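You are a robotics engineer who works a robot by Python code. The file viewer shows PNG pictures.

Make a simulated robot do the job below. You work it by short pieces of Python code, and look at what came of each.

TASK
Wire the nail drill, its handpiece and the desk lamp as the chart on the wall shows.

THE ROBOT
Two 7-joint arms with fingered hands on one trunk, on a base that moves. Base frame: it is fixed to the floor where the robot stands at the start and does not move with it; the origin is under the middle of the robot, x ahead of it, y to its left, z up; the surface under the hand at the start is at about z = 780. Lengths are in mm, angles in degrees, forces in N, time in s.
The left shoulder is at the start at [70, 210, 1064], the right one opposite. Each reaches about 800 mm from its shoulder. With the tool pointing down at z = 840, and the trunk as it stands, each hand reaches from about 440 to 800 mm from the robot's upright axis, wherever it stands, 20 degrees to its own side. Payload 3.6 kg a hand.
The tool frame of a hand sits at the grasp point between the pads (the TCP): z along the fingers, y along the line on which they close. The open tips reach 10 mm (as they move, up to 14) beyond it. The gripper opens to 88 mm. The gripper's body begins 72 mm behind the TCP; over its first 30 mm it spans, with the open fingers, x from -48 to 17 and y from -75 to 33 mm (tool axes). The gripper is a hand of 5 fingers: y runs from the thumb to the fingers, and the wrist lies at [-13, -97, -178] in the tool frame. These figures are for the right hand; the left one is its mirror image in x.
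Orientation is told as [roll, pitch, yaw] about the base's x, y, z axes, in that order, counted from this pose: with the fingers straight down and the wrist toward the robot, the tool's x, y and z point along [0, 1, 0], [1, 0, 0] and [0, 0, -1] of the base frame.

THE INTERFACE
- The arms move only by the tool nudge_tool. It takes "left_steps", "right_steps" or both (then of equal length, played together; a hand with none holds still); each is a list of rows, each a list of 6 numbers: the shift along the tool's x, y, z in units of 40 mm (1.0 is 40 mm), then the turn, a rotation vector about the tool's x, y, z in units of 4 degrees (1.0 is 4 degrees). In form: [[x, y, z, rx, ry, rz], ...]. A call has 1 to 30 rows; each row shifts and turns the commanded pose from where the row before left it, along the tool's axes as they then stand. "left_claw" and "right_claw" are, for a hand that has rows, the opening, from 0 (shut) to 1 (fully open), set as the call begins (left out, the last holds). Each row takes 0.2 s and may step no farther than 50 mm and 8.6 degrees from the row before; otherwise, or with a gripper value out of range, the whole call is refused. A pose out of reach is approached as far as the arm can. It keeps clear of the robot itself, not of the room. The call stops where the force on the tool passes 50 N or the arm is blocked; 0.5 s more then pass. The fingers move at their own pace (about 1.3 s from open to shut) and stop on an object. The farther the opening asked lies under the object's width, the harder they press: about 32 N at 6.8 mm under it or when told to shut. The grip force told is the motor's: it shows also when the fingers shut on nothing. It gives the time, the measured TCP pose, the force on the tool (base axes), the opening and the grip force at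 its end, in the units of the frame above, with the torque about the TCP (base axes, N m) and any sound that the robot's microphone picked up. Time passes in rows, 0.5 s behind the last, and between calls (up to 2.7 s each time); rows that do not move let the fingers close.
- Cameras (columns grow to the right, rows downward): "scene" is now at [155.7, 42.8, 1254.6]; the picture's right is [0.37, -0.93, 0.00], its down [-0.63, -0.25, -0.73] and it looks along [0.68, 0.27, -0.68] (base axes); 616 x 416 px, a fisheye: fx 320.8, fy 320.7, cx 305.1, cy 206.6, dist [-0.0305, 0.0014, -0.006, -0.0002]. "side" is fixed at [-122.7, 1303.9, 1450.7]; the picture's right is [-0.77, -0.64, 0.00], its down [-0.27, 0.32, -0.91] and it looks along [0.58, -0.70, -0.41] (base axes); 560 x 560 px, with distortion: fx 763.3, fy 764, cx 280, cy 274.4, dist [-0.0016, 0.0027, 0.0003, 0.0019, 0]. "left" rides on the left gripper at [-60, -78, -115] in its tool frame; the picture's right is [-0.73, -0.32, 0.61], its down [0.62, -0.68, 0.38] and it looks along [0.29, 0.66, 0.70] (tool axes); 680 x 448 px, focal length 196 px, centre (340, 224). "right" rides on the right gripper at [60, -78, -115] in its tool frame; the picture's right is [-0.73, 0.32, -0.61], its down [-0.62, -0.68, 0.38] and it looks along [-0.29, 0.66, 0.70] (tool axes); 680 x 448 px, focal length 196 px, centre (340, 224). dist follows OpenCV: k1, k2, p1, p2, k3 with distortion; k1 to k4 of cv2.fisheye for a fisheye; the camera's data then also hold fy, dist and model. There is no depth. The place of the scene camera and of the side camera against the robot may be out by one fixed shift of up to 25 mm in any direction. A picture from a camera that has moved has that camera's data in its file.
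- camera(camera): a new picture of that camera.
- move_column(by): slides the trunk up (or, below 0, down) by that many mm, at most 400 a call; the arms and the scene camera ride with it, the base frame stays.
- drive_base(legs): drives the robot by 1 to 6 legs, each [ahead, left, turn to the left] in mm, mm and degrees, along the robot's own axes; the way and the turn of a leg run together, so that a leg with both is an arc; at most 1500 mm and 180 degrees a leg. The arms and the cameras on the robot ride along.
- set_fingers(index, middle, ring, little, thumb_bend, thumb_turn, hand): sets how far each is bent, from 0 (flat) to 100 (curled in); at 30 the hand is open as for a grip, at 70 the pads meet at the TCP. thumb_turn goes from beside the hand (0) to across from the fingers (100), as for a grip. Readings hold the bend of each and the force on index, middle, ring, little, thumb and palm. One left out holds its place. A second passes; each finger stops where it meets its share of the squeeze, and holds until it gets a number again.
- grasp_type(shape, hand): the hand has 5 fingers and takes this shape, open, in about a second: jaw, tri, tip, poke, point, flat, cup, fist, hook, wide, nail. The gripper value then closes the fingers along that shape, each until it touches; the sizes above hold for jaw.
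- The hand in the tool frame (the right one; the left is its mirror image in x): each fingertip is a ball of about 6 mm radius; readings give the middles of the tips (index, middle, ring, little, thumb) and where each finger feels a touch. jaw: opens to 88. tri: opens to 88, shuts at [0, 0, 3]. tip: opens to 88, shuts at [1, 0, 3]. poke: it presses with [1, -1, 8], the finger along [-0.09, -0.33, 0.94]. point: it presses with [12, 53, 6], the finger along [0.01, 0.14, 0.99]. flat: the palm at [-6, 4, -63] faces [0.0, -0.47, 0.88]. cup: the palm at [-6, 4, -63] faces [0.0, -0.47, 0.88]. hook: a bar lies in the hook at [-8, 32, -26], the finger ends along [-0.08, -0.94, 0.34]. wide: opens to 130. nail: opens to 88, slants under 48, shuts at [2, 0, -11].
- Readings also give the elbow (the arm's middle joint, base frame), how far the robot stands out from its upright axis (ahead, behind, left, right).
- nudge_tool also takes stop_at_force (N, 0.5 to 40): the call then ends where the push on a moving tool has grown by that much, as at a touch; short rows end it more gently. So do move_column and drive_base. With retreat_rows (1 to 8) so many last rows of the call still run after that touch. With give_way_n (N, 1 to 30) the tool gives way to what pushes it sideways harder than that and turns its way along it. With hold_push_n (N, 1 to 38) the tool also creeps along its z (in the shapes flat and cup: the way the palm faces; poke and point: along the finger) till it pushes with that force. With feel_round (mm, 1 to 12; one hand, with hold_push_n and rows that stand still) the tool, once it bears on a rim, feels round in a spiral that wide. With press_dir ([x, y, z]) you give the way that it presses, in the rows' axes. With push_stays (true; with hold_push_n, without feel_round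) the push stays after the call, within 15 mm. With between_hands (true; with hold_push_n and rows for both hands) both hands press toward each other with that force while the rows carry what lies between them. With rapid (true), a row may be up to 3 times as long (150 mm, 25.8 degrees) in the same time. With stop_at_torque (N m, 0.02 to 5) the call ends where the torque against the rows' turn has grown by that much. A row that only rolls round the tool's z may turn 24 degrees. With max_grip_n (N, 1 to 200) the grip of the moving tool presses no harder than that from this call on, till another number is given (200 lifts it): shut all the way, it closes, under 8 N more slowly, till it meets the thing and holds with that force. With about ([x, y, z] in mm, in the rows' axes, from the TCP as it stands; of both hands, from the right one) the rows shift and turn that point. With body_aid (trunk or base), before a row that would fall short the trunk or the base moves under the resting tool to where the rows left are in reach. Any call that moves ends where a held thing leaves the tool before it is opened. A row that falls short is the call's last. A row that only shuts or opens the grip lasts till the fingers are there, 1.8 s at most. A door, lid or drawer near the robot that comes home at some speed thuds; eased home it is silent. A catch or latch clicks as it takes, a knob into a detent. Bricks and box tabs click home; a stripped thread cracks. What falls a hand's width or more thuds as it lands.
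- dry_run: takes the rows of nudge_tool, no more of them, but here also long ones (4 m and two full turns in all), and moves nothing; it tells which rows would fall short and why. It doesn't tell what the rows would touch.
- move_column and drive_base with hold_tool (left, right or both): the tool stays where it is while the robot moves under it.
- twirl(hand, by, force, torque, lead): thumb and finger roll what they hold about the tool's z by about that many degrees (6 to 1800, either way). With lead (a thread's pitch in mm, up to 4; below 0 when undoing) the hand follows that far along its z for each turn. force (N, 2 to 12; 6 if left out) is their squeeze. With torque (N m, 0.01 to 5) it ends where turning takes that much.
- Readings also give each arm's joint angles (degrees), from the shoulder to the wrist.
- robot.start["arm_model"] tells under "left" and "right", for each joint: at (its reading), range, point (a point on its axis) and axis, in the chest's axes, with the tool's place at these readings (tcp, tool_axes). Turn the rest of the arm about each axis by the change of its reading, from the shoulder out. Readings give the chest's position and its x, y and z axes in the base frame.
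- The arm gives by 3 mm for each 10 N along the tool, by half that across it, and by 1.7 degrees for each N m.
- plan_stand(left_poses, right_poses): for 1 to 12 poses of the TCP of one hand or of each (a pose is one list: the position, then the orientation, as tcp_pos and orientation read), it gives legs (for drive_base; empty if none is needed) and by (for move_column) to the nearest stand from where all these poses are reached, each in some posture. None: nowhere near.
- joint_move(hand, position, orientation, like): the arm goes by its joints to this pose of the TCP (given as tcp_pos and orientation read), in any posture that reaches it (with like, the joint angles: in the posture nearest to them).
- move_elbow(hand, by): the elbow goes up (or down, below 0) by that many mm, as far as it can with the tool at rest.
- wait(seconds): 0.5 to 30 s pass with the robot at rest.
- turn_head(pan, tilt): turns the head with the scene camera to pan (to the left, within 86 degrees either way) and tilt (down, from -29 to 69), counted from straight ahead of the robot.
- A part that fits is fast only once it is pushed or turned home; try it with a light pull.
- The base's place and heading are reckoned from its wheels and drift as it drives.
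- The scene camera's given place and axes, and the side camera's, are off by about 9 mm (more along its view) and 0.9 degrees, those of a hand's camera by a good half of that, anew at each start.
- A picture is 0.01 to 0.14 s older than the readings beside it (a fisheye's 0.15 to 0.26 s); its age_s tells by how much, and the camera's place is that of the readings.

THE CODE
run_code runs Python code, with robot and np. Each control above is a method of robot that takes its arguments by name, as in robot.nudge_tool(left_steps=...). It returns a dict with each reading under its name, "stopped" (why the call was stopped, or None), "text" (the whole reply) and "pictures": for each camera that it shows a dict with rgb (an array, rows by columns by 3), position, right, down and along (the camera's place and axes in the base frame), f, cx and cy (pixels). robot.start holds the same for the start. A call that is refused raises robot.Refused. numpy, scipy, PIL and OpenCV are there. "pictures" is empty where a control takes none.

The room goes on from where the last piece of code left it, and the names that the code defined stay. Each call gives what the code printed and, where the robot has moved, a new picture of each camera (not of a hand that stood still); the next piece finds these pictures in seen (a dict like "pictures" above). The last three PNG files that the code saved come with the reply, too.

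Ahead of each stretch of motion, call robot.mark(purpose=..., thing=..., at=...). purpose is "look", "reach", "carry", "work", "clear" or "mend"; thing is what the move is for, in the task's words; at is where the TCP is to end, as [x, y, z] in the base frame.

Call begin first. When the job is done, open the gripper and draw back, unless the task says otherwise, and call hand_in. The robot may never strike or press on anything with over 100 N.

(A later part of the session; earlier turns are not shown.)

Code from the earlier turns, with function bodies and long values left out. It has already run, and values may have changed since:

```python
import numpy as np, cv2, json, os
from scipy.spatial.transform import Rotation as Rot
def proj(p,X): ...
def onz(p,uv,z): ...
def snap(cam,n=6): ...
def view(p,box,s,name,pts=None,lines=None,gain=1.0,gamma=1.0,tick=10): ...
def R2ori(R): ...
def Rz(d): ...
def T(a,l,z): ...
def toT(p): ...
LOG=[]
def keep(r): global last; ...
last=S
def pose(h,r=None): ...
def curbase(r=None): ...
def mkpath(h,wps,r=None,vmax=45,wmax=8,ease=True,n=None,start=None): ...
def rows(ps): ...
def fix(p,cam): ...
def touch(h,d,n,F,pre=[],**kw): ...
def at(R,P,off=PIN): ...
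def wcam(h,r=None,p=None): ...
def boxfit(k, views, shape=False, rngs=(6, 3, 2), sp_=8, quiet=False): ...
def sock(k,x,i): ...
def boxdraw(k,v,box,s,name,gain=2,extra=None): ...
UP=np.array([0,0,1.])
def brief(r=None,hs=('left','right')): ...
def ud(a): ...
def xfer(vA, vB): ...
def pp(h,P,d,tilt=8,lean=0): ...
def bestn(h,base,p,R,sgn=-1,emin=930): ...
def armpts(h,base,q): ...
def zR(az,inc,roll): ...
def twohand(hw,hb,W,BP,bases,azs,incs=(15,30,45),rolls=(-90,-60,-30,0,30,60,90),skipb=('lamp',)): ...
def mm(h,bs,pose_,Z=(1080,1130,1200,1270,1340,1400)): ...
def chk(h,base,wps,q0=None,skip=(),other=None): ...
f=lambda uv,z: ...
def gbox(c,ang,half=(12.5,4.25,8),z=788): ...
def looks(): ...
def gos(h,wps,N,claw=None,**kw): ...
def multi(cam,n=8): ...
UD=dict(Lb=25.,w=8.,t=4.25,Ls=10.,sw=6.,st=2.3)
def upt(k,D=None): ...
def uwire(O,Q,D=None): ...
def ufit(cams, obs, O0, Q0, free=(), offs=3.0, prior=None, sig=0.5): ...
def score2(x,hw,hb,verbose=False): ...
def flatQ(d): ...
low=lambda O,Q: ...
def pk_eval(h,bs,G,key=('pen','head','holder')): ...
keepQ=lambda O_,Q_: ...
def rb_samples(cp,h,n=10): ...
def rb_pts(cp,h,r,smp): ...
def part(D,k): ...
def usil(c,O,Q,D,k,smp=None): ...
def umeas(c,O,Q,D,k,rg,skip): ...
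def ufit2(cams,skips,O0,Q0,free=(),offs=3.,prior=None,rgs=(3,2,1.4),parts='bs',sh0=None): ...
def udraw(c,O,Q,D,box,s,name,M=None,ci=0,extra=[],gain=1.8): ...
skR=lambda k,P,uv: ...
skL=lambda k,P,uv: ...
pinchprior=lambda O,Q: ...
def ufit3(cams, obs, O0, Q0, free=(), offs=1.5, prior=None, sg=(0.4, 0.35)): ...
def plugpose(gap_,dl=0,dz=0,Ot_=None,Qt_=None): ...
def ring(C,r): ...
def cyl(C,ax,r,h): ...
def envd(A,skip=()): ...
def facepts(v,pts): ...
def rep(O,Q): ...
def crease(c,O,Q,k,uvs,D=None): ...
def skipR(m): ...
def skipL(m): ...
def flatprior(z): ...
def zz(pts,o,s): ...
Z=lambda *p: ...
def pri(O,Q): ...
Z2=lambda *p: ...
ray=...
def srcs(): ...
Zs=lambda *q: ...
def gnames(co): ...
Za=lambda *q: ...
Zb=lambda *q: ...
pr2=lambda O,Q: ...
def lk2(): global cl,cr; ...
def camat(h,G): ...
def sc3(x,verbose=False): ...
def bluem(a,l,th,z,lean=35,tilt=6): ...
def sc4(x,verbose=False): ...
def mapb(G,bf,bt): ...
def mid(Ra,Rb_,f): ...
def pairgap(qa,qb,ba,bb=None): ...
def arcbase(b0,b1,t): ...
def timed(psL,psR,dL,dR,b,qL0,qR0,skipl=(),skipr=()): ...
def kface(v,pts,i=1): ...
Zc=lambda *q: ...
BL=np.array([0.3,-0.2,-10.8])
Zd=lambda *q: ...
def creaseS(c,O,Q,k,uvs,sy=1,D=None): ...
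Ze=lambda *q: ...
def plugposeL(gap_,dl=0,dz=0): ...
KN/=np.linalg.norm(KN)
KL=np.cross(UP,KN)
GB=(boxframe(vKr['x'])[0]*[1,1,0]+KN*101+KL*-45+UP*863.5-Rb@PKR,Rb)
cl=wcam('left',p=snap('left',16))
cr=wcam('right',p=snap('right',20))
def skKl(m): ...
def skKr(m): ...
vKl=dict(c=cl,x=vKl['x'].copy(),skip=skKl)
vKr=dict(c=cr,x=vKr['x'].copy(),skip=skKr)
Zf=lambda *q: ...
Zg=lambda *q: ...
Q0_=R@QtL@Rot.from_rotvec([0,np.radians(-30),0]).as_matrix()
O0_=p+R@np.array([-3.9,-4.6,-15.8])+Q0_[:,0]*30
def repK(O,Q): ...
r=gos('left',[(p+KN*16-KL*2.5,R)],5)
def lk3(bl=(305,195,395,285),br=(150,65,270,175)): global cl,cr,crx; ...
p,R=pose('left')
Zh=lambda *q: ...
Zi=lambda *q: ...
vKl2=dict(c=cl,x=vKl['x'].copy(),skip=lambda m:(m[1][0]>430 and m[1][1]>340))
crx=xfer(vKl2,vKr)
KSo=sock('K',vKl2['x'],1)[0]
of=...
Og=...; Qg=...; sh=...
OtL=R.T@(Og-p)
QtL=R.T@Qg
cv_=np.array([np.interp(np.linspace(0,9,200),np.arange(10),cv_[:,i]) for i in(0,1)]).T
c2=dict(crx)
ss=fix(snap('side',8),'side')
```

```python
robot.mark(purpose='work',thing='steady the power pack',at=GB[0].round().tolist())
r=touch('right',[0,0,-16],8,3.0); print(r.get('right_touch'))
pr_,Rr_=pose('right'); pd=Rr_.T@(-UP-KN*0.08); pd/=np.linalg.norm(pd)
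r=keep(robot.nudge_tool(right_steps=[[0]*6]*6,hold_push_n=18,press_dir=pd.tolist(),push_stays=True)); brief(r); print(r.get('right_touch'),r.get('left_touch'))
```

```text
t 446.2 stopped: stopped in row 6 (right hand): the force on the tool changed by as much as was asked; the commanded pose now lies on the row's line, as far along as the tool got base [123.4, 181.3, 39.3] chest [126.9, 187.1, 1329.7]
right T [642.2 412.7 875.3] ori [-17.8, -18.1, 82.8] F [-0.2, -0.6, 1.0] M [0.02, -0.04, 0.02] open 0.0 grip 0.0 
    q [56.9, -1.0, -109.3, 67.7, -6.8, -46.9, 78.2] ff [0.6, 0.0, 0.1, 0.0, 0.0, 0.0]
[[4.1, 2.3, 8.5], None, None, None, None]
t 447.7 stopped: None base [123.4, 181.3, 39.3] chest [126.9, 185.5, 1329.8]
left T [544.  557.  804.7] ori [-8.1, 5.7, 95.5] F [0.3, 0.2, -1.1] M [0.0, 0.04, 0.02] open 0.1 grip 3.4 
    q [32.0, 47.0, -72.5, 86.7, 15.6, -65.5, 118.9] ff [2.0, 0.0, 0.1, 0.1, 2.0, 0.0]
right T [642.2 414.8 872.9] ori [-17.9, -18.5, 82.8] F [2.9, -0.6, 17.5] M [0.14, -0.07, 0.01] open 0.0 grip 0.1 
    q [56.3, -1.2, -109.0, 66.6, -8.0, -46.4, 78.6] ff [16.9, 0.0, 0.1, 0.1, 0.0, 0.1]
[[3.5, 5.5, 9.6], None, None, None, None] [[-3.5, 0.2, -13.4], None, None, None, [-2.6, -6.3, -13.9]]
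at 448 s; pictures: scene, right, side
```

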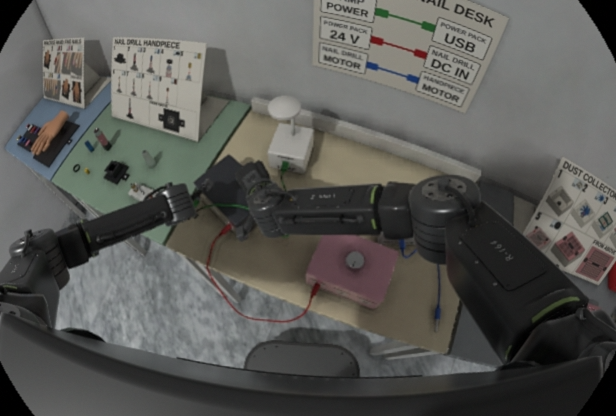

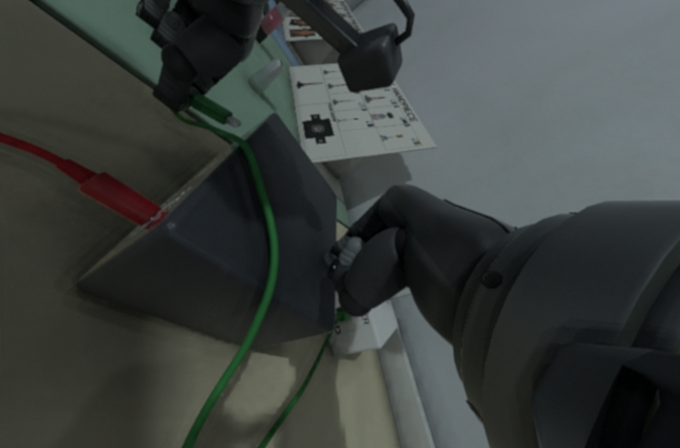

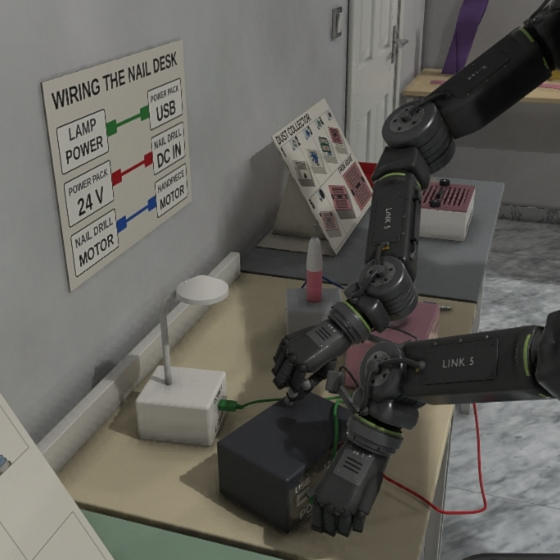

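```python
def Qof(yaw,pitch,roll): return np.c_[KN,KL,UP]@Rot.from_euler('ZYX',[yaw,-pitch,roll],degrees=True).as_matrix()
def tippose(gap_,dl,dz,yaw,pitch,roll):
    Qd=Qof(yaw,pitch,roll); R_=Qd@QtL.T; return KSo-KN*gap_+KL*dl+UP*dz-Qd[:,0]*UD['Ls']-R_@OtL,R_
G=tippose(4.8,0,0.0,0,22,-1.5); repK(G[0]+G[1]@OtL,G[1]@QtL); print(toT(G[0]).round(1),R2ori(G[1]).round(1))
bN=curbase(); AR=armpts('right',bN,np.array(last['right_joint angles'])); chk('left',bN,[pose('left'),G],q0=np.array(last['left_joint angles']),other=AR)
robot.mark(purpose='work',thing='green USB plug into POWER PACK USB',at=(G[0]+KN*14+UP*15).round().tolist())
r=gos('left',[G],6); print(r.get('left_touch')); brief(r,('right',))
cl=wcam('left',p=snap('left',16)); cr=wcam('right',p=snap('right',20)); ss=fix(snap('side',24),'side')
view(cl,(310,195,390,280),12,'a.png',gain=2.2,gamma=.9,tick=5); view(cr,(170,95,260,165),12,'b.png',gain=2.2,gamma=.9,tick=5); view(ss,(288,478,328,522),22,'c.png',gain=2.2,tick=5)
```

```text
tip: gap 4.8 left -0.0 up 0.0 | yaw 0.0 pitch 22.0 roll -1.4 | relief gap 41.0 left -0.0 up -14.6
[546.9 558.2 788.1] [-6.   0.2 96. ]
margin 16 end q [ 47  43 -98  81  17 -65 133] {'pack': (23, 1.0), 'desk': (11, 1.0), 'tray': (31, 0.0), 'other': (22, 1.0)}
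t 450.4 stopped: None base [123.4, 181.3, 39.3] chest [128.2, 185.6, 1329.0]
left T [549.1 559.  788.4] ori [-6.0, 0.2, 95.9] F [0.0, 0.1, 0.0] M [0.02, 0.02, -0.04] open 0.1 grip 3.3 
    q [31.6, 42.5, -73.9, 81.8, 9.2, -68.4, 120.9] ff [0.4, 0.1, 0.1, 0.0, 0.3, 0.0]
[[0.3, 0.3, -13.0], None, None, None, None]
t 450.4 stopped: None base [123.4, 181.3, 39.3] chest [128.2, 185.6, 1329.0]
right T [643.6 413.3 874.6] ori [-17.8, -18.5, 82.8] F [2.8, 3.6, 14.8] M [0.12, -0.03, -0.04] open 0.0 grip 0.1 
    q [56.3, -1.3, -108.9, 66.6, -7.9, -46.5, 78.5] ff [14.6, 0.0, 0.1, 0.1, 0.1, 0.0]
at 450 s; pictures: scene, left, side, a.png, b.png, c.png
```

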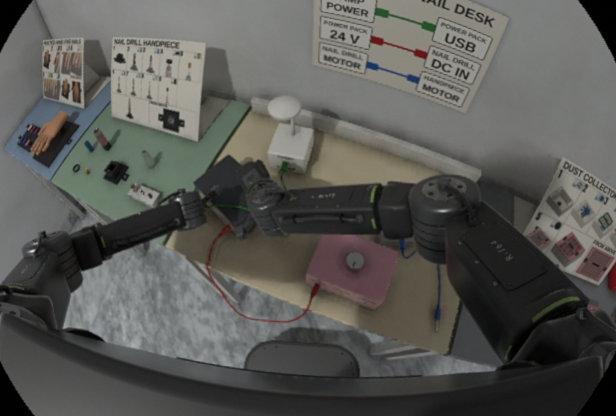

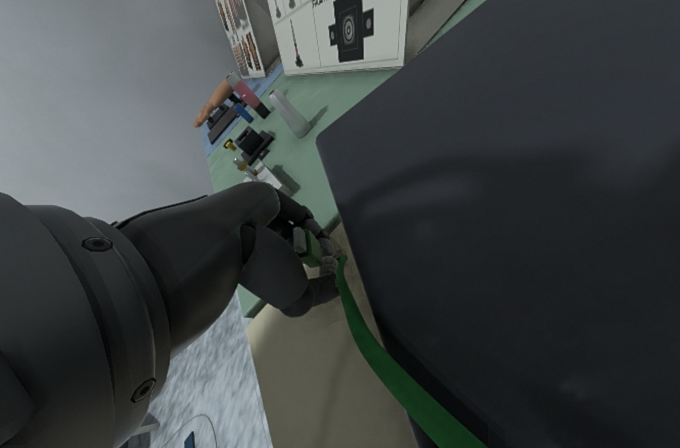

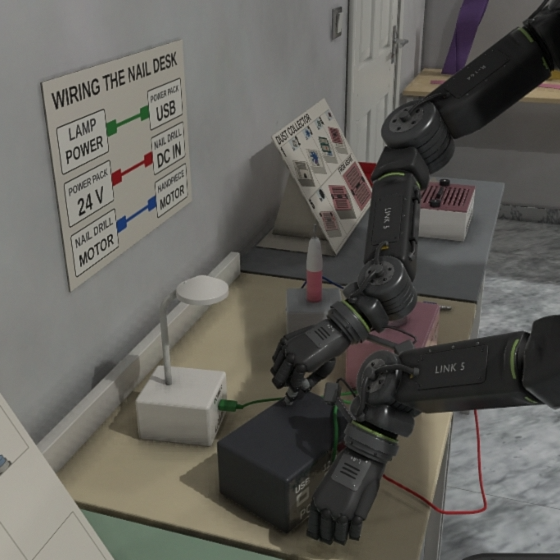

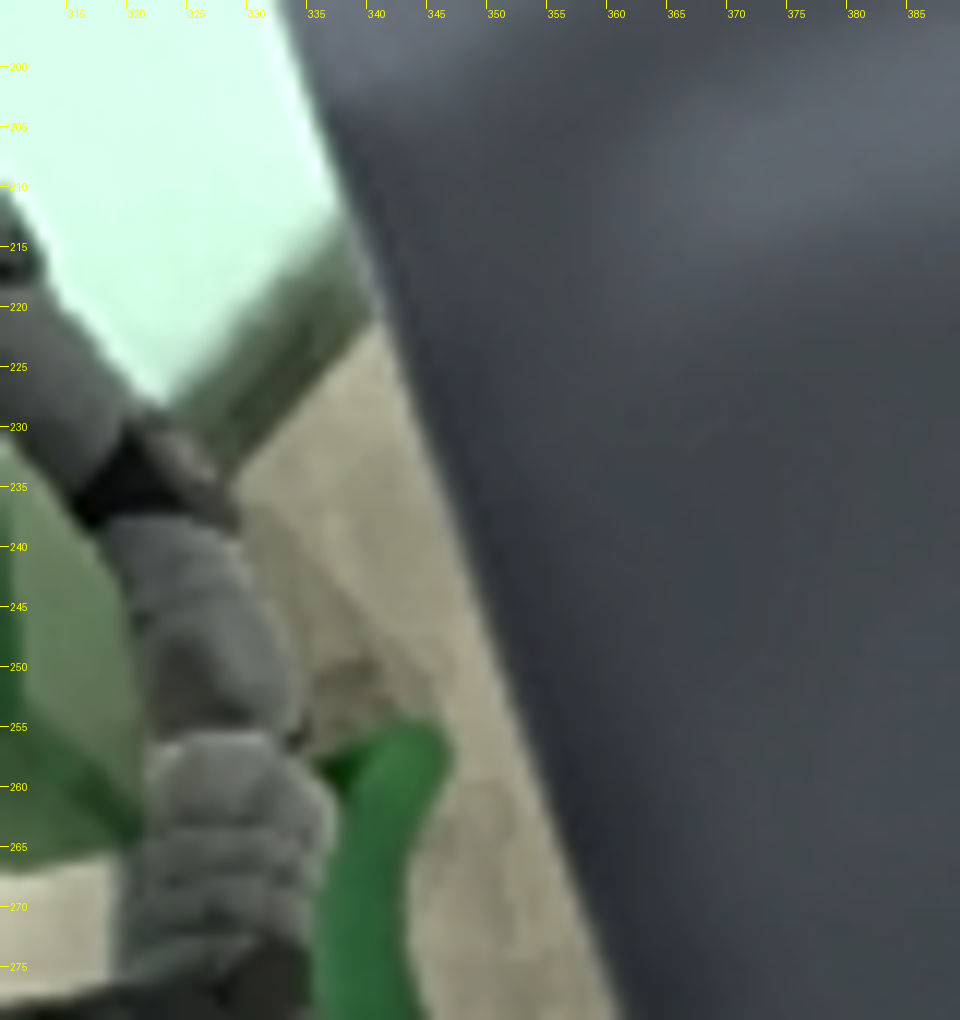

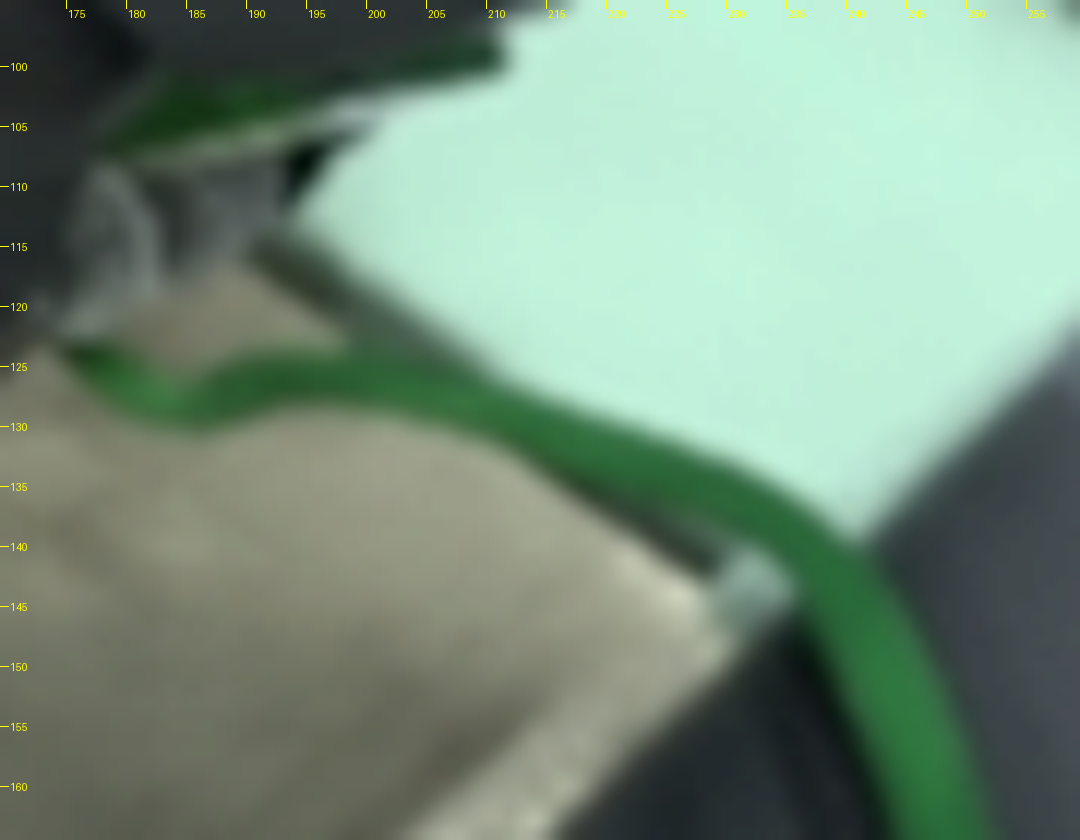

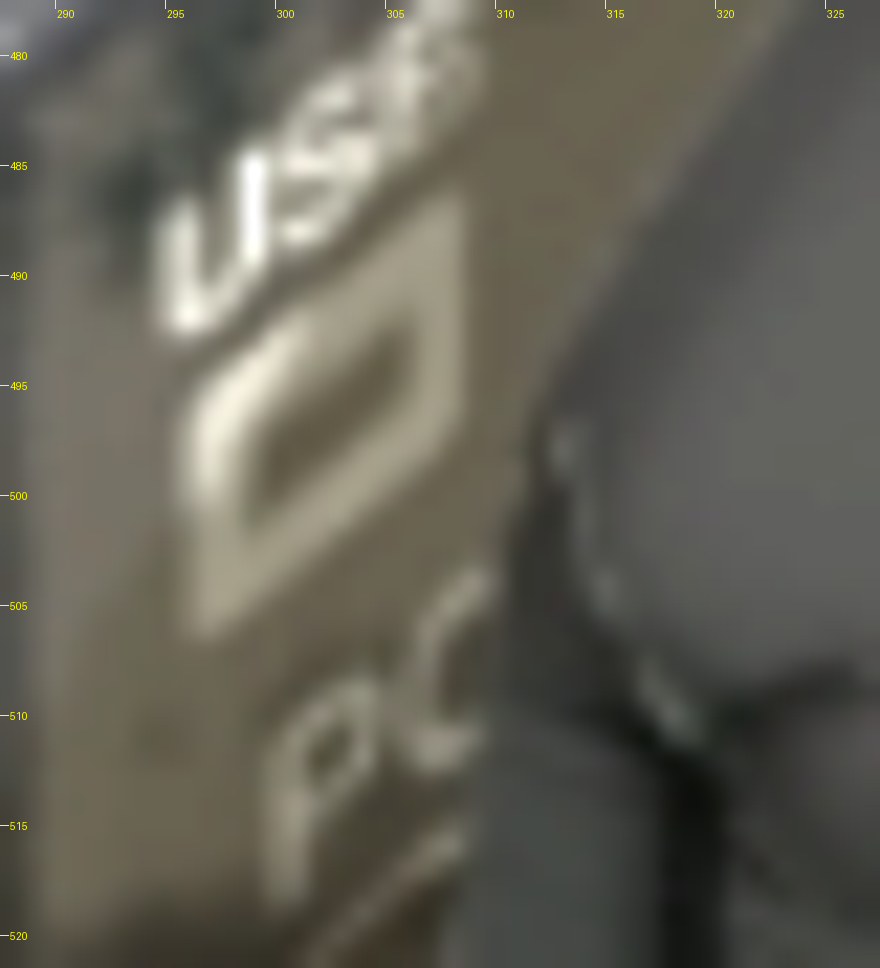

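```python
view(cl,(260,190,400,340),7,'a.png',gain=2.4,gamma=.8,tick=10); view(cr,(120,40,290,190),6.5,'b.png',gain=2.6,gamma=.8,tick=10)
sc=fix(snap('scene',8),'scene'); view(sc,(150,130,320,270),6,'c.png',gain=1.6,tick=10); print(last['left_fingertips'],last.get('left_touch'))
```

```text
[[-4.5, 1.9, -11.1], [6.8, -2.8, -45.1], [20.4, -5.0, -50.8], [30.7, -5.7, -56.5], [-1.9, -8.5, -12.2]] [[0.3, 0.3, -13.0], None, None, None, None]
at 450 s; pictures: a.png, b.png, c.png
```

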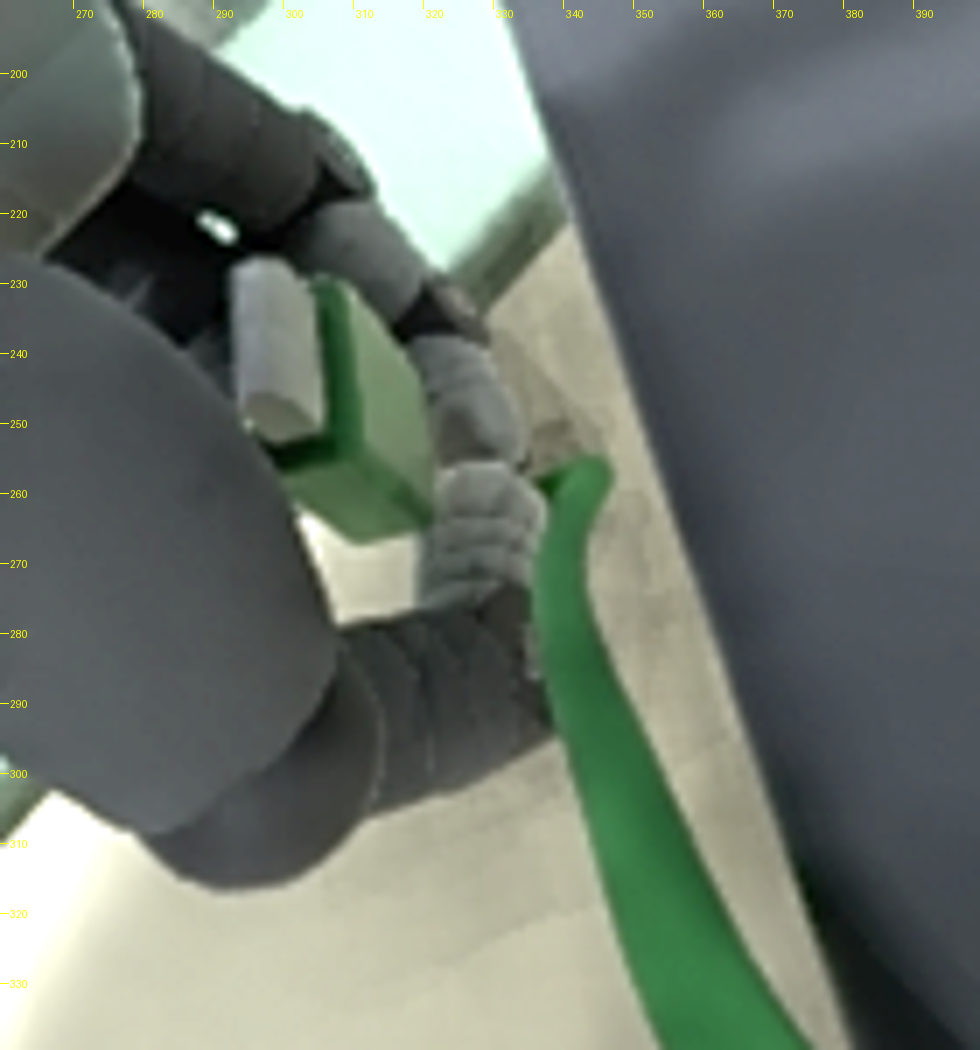

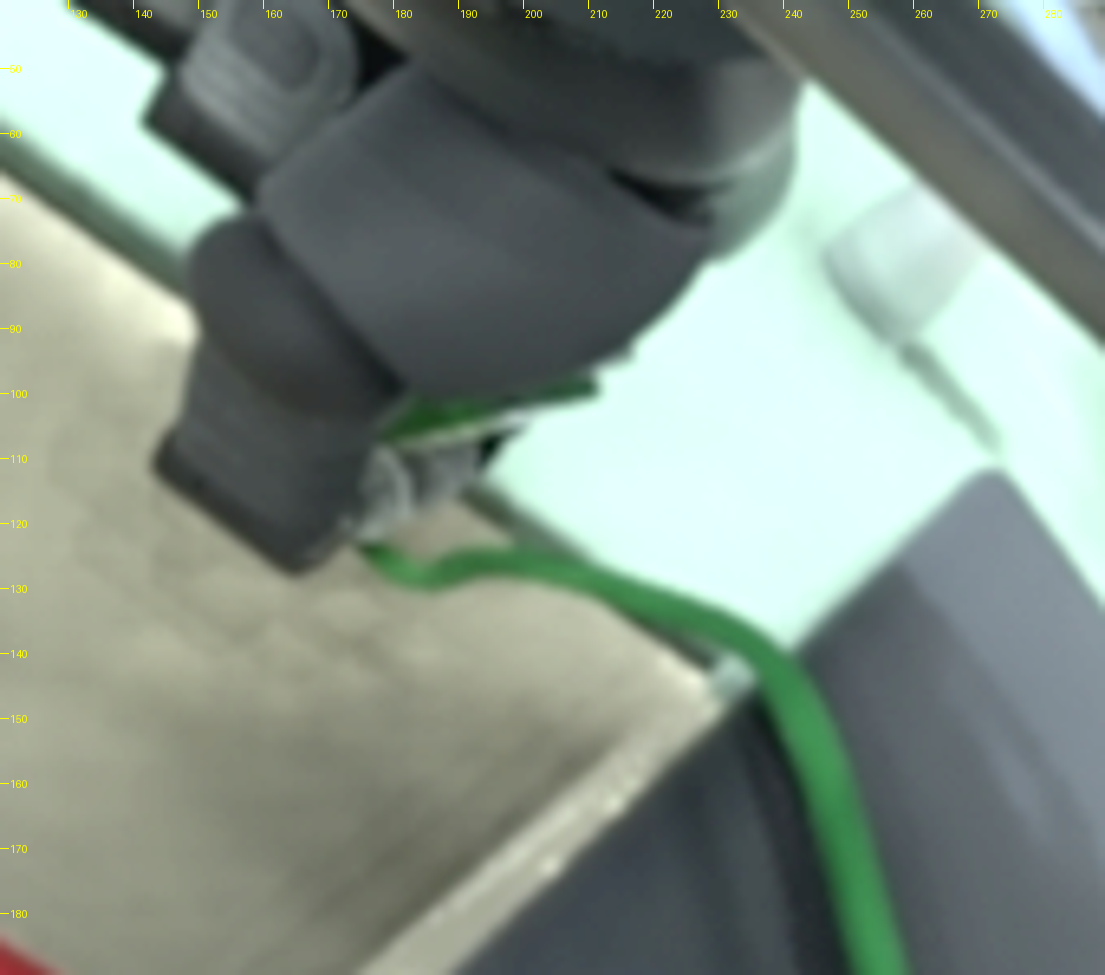

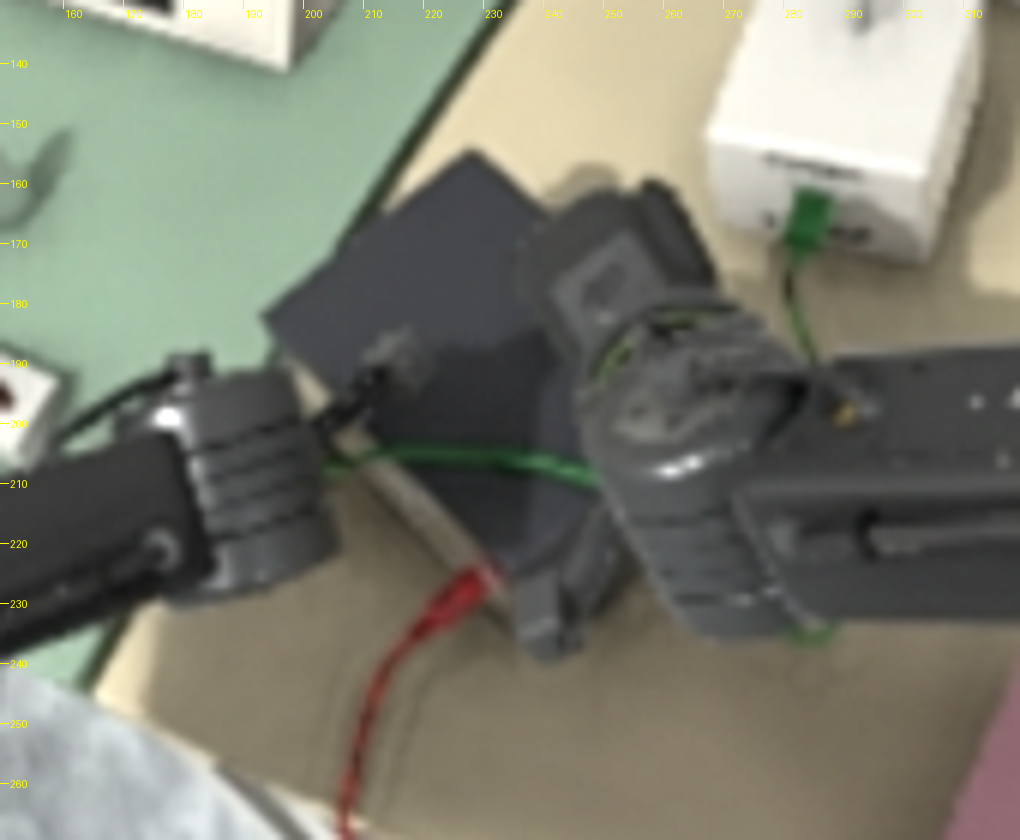

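```python
bN=curbase(); dirs=list(range(110,260,15)); print(dirs)
for P_ in ((520,575),(500,560),(540,620)):
    for z_ in (1329,1250,1400):
        b=(bN[0],bN[1],bN[2],z_)
        print(P_,z_,[[int(bestn('left',b,*pp('left',T(*P_,787),d_,ti,0))[0]) for d_ in dirs] for ti in(0,-10)])
cl0=LOG and None
c_=vKl['c']; print('desk corner',toT(onz(c_,[(272,315)],781)[0]).round(),'edge',toT(onz(c_,[(385,192)],781)[0]).round(),'tray',[toT(x).round().tolist() for x in onz(c_,[(250,172),(290,197),(303,184)],795)],'cone',toT(onz(c_,[(310,122)],781)[0]).round())
print('right hand from here',[int(bestn('right',(bN[0],bN[1],bN[2],z_),*pp('right',KSo-KN*36,-22,3,le))[0]) for z_ in(1100,1200,1330) for le in(0,10)])
```

```text
[110, 125, 140, 155, 170, 185, 200, 215, 230, 245]
(520, 575) 1329 [[-99, -99, -99, -99, -99, -99, 10, 22, 32, 40], [-99, -99, -99, -99, -5, 12, 24, 33, 41, 48]]
(520, 575) 1250 [[0, 2, 4, 8, 13, 20, 28, 37, 39, 42], [-1, 0, 6, 12, 19, 27, 36, 38, 42, 45]]
(520, 575) 1400 [[-99, -99, -99, -99, -99, -99, -99, -99, -99, 10], [-99, -99, -99, -99, -99, -99, -99, -9, 13, 23]]
(500, 560) 1329 [[-7, -99, -99, -99, 3, 14, 23, 32, 40, 47], [-99, -99, -7, 6, 16, 25, 33, 41, 48, 53]]
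(500, 560) 1250 [[5, 7, 9, 14, 18, 23, 31, 35, 38, 42], [-1, 4, 11, 17, 23, 30, 34, 37, 43, 44]]
(500, 560) 1400 [[-99, -99, -99, -99, -99, -99, -99, -99, 10, 22], [-99, -99, -99, -99, -99, -99, -8, 13, 23, 31]]
(540, 620) 1329 [[-99, -99, -99, -99, -99, -99, -99, -99, 9, 23], [-99, -99, -99, -99, -99, -99, -99, 12, 25, 34]]
(540, 620) 1250 [[-99, -99, -99, -99, -99, 1, 16, 27, 37, 42], [-99, -99, -99, -99, 5, 17, 27, 38, 42, 44]]
(540, 620) 1400 [[-99, -99, -99, -99, -99, -99, -99, -99, -99, -99], [-99, -99, -99, -99, -99, -99, -99, -99, -99, -5]]
desk corner [445. 591. 781.] edge [604. 590. 781.] tray [[520.0, 788.0, 795.0], [537.0, 674.0, 795.0], [559.0, 672.0, 795.0]] cone [638. 781. 781.]
right hand from here [-99, -99, -99, -99, -99, -99]
at 450 s; pictures: none, as the robot has not moved
```

```python
p,R=pose('left'); Rn=Rz(14)@R; Pn=p+R@BL-KN*10-KL*24-UP*2; G=at(Rn,Pn,BL); G2=(G[0]+UP*45-KN*3,Rn)
AR=armpts('right',bN,np.array(last['right_joint angles'])); chk('left',bN,[(p,R),G,G2],q0=np.array(last['left_joint angles']),other=AR); print(toT(G[0]).round())
robot.mark(purpose='mend',thing='green USB plug (turned over in the pinch), lay it on the desk',at=G[0].round().tolist())
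r=gos('left',[G],6); print(r.get('left_touch'))
cl=wcam('left',p=snap('left',8)); view(cl,(260,190,400,340),7,'a.png',gain=2.4,gamma=.8,tick=10)
```

```text
margin 10 end q [  75   37 -134   93   40  -70  162] {'pack': (22, 0.6), 'desk': (10, 0.6), 'tray': (33, 0.0), 'other': (11, 0.8)}
[531. 541. 786.]
t 452.1 stopped: None base [123.4, 181.3, 39.3] chest [125.7, 185.0, 1329.8]
left T [529.6 540.5 785.9] ori [-6.2, 0.5, 109.9] F [0.0, -0.5, -0.7] M [0.01, -0.06, -0.02] open 0.1 grip 2.6 
    q [28.6, 39.1, -70.3, 82.7, 9.8, -79.5, 130.5] ff [0.3, 0.0, 0.0, 0.1, 0.3, 0.1]
[None, None, None, None, [-0.2, -3.8, -14.2]]
at 452 s; pictures: scene, left, side, a.png
```

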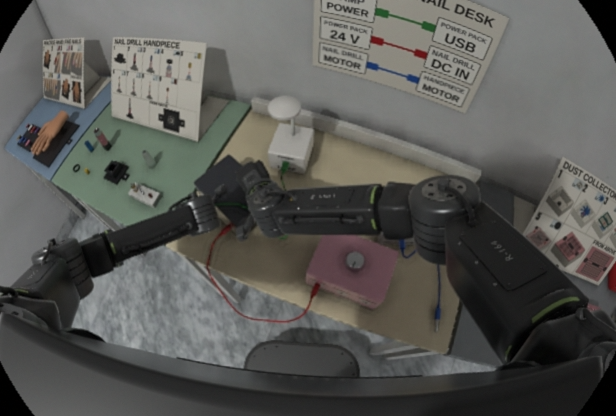

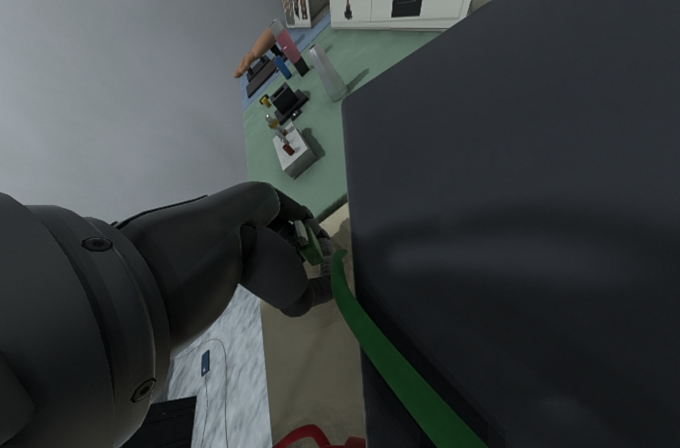

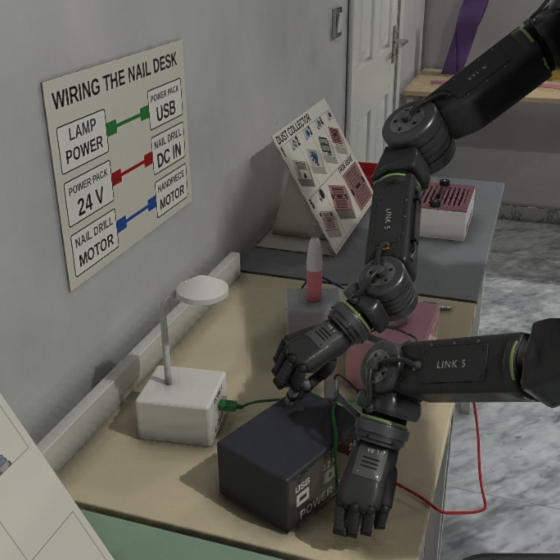

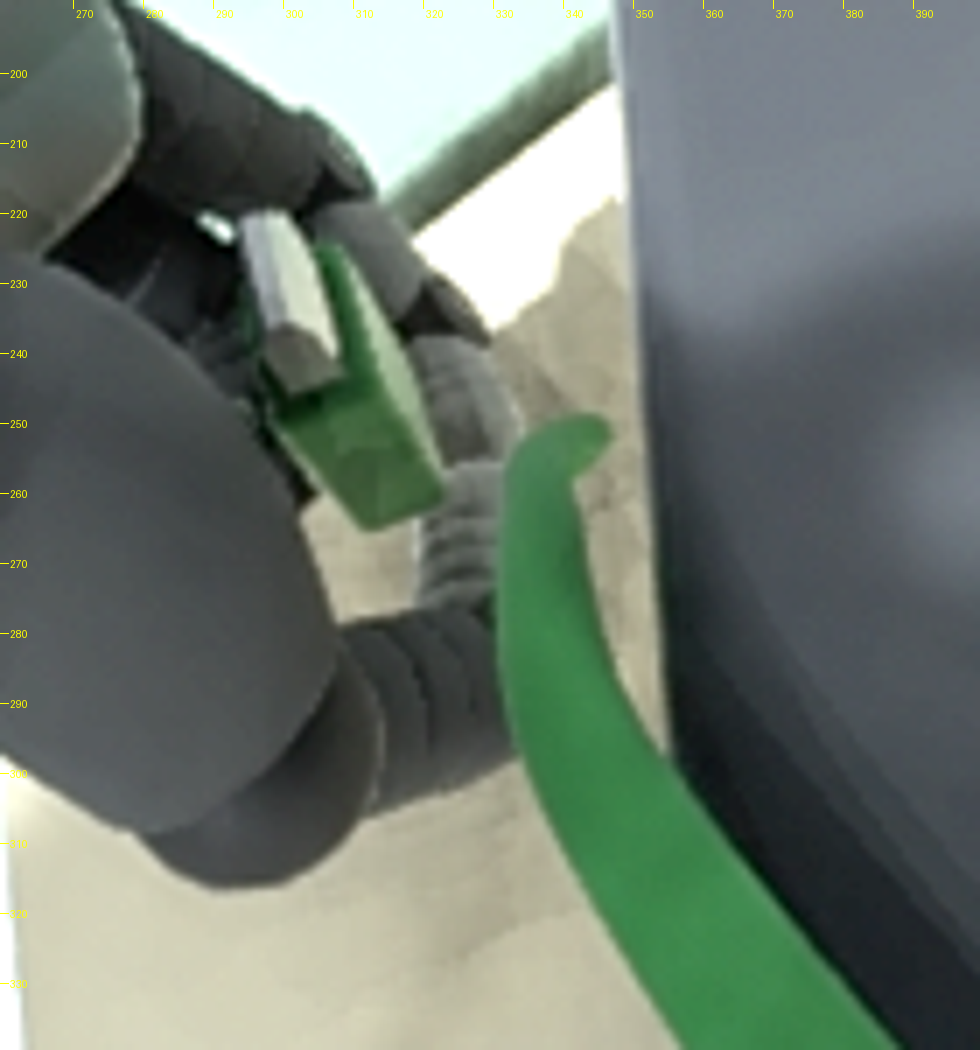

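```python
p,R=pose('left'); ps=mkpath('left',[(p+UP*12-ud(89)*5,R),(p+UP*60-ud(89)*3-KN*5,Rz(-14)@R)],n=8)
r=keep(robot.nudge_tool(left_steps=[[0]*6]*2+rows(ps),left_claw=0.35)); brief(r); 
cl=wcam('left',p=snap('left',8)); cr=wcam('right',p=snap('right',8)); ss=fix(snap('side',8),'side')
view(cl,(230,170,450,400),4.5,'a.png',gain=2,gamma=.8,tick=10); view(cr,(40,0,290,200),4.5,'b.png',gain=2.2,gamma=.8,tick=10); view(ss,(270,420,440,560),6,'c.png',gain=1.6,tick=10)
```

```text
t 455.3 stopped: None base [123.4, 181.3, 39.3] chest [124.6, 186.5, 1328.7]
left T [525.9 540.4 846.3] ori [-6.3, 0.5, 96.1] F [0.0, 0.7, 0.2] M [0.03, 0.01, -0.02] open 31.6 grip 0.0 
    q [47.3, 51.3, -94.1, 100.2, 17.2, -76.7, 132.8] ff [0.1, 0.1, 0.0, 0.0, 0.0, 0.0]
right T [642.3 415.2 871.7] ori [-17.8, -18.5, 82.8] F [-0.1, 4.2, 18.9] M [0.1, 0.02, 0.0] open 0.0 grip 0.0 
    q [56.1, -1.3, -108.7, 66.6, -8.0, -46.2, 78.4] ff [18.3, 0.1, 0.1, 0.1, 0.0, 0.0]
at 455 s; pictures: scene, left, side, a.png, b.png, c.png
```

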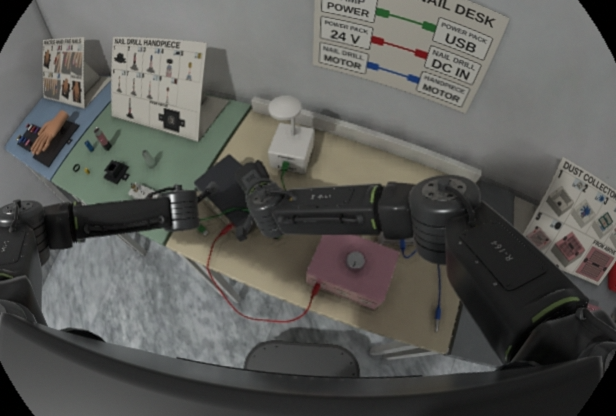

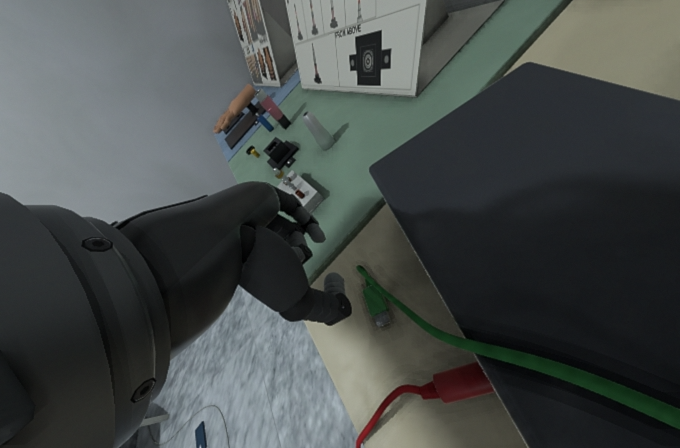

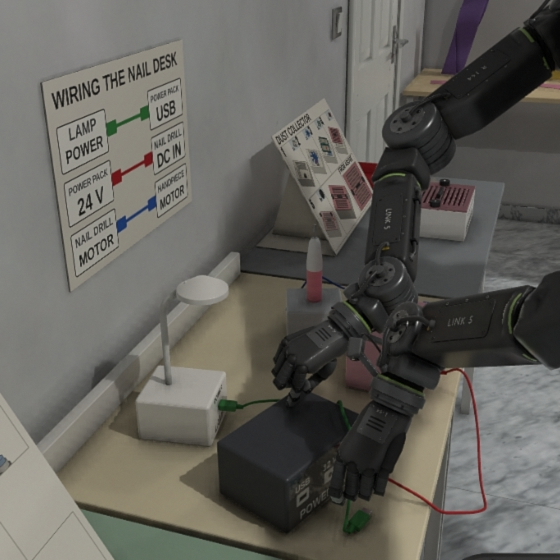

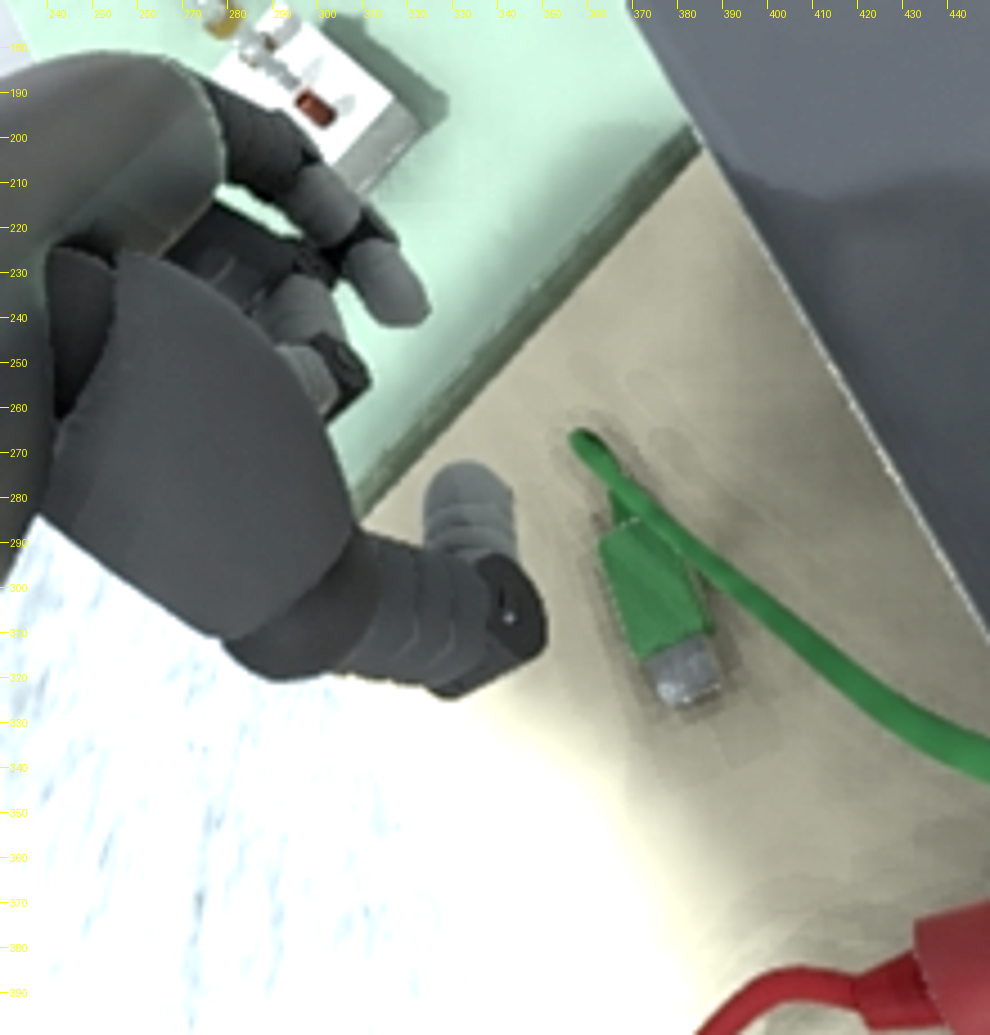

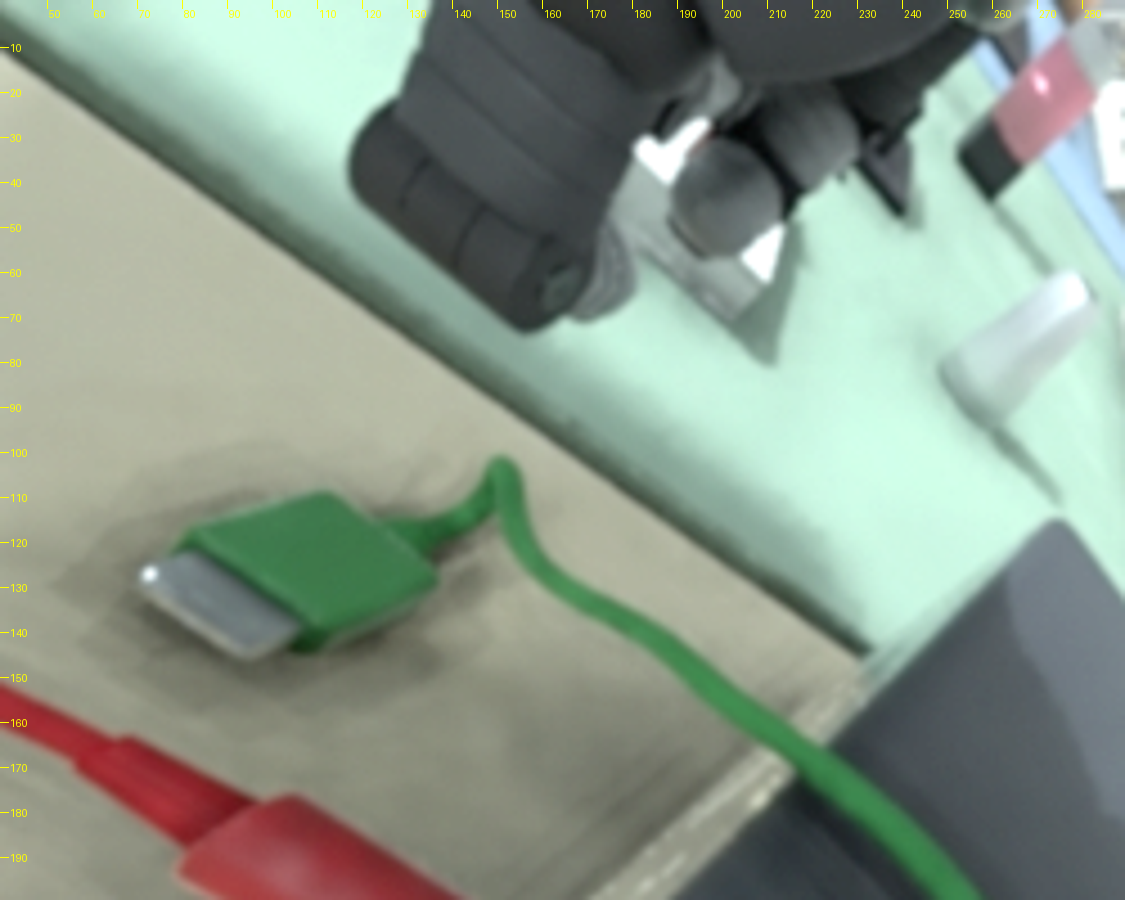

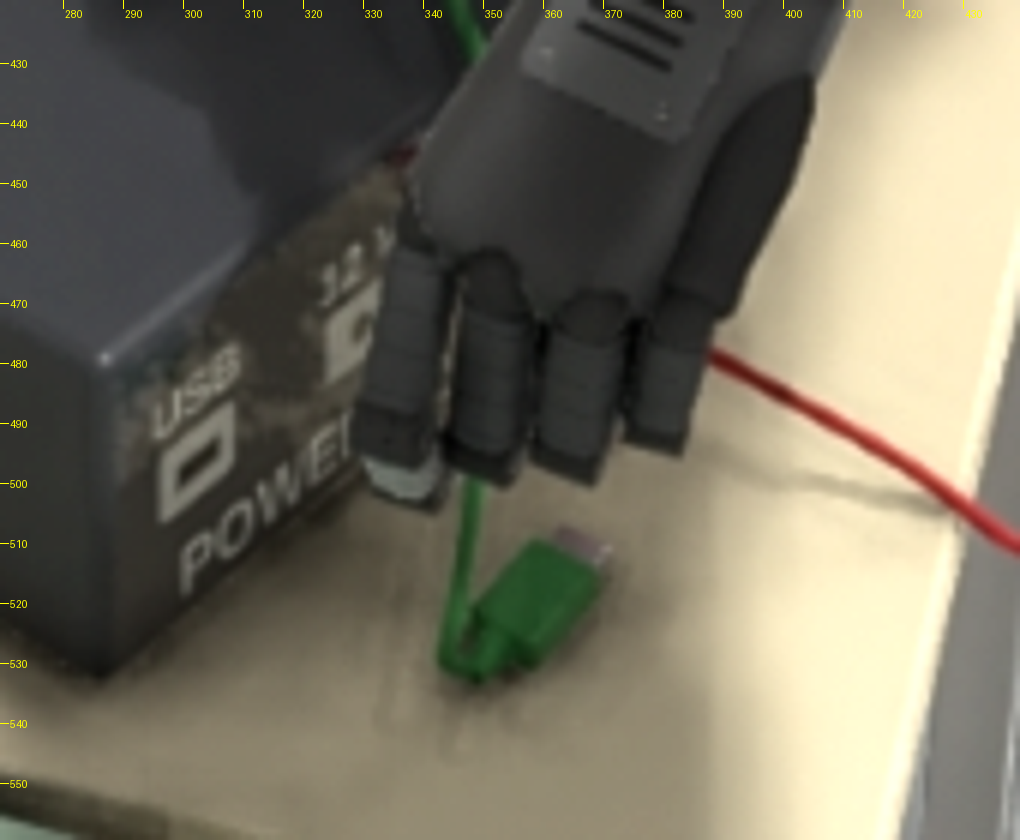

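```python
cl=wcam('left',p=snap('left',16)); cr=wcam('right',p=snap('right',20)); ss=fix(snap('side',20),'side')
vKl=dict(c=cl,x=vKl2['x'].copy(),skip=lambda m:(m[1][0]>455 and m[1][1]>325)); 
def skKr(m): u,v=m[1]; return (u>312 and v>225) or (215<u<262 and v>325) or (208<u<232 and 155<v<178) or (130<u<170 and 200<v<240)
vKr=dict(c=cr,x=vKr['x'].copy(),skip=skKr); boxfit('K',[vKl,vKr],rngs=(6,3,2,1.5),sp_=4)
boxdraw('K',vKl,(340,40,680,448),2.4,'c.png',gain=1.6)
view(cl,(348,255,408,335),13,'a.png',gain=2.2,gamma=.9,tick=5); view(cr,(60,90,180,160),9,'b.png',gain=2.2,gamma=.9,tick=5)
```

```text
view 0 n 30 [564.73 488.76 781.54] [-22.12   0.13   0.13] sd [0.39 0.6  0.62 0.2 ]
 view 1 n 48 [565.97 487.57 780.31] [-22.24   0.04   0.64] sd [0.14 0.36 0.63 0.13]
at 455 s; pictures: c.png, a.png, b.png
```

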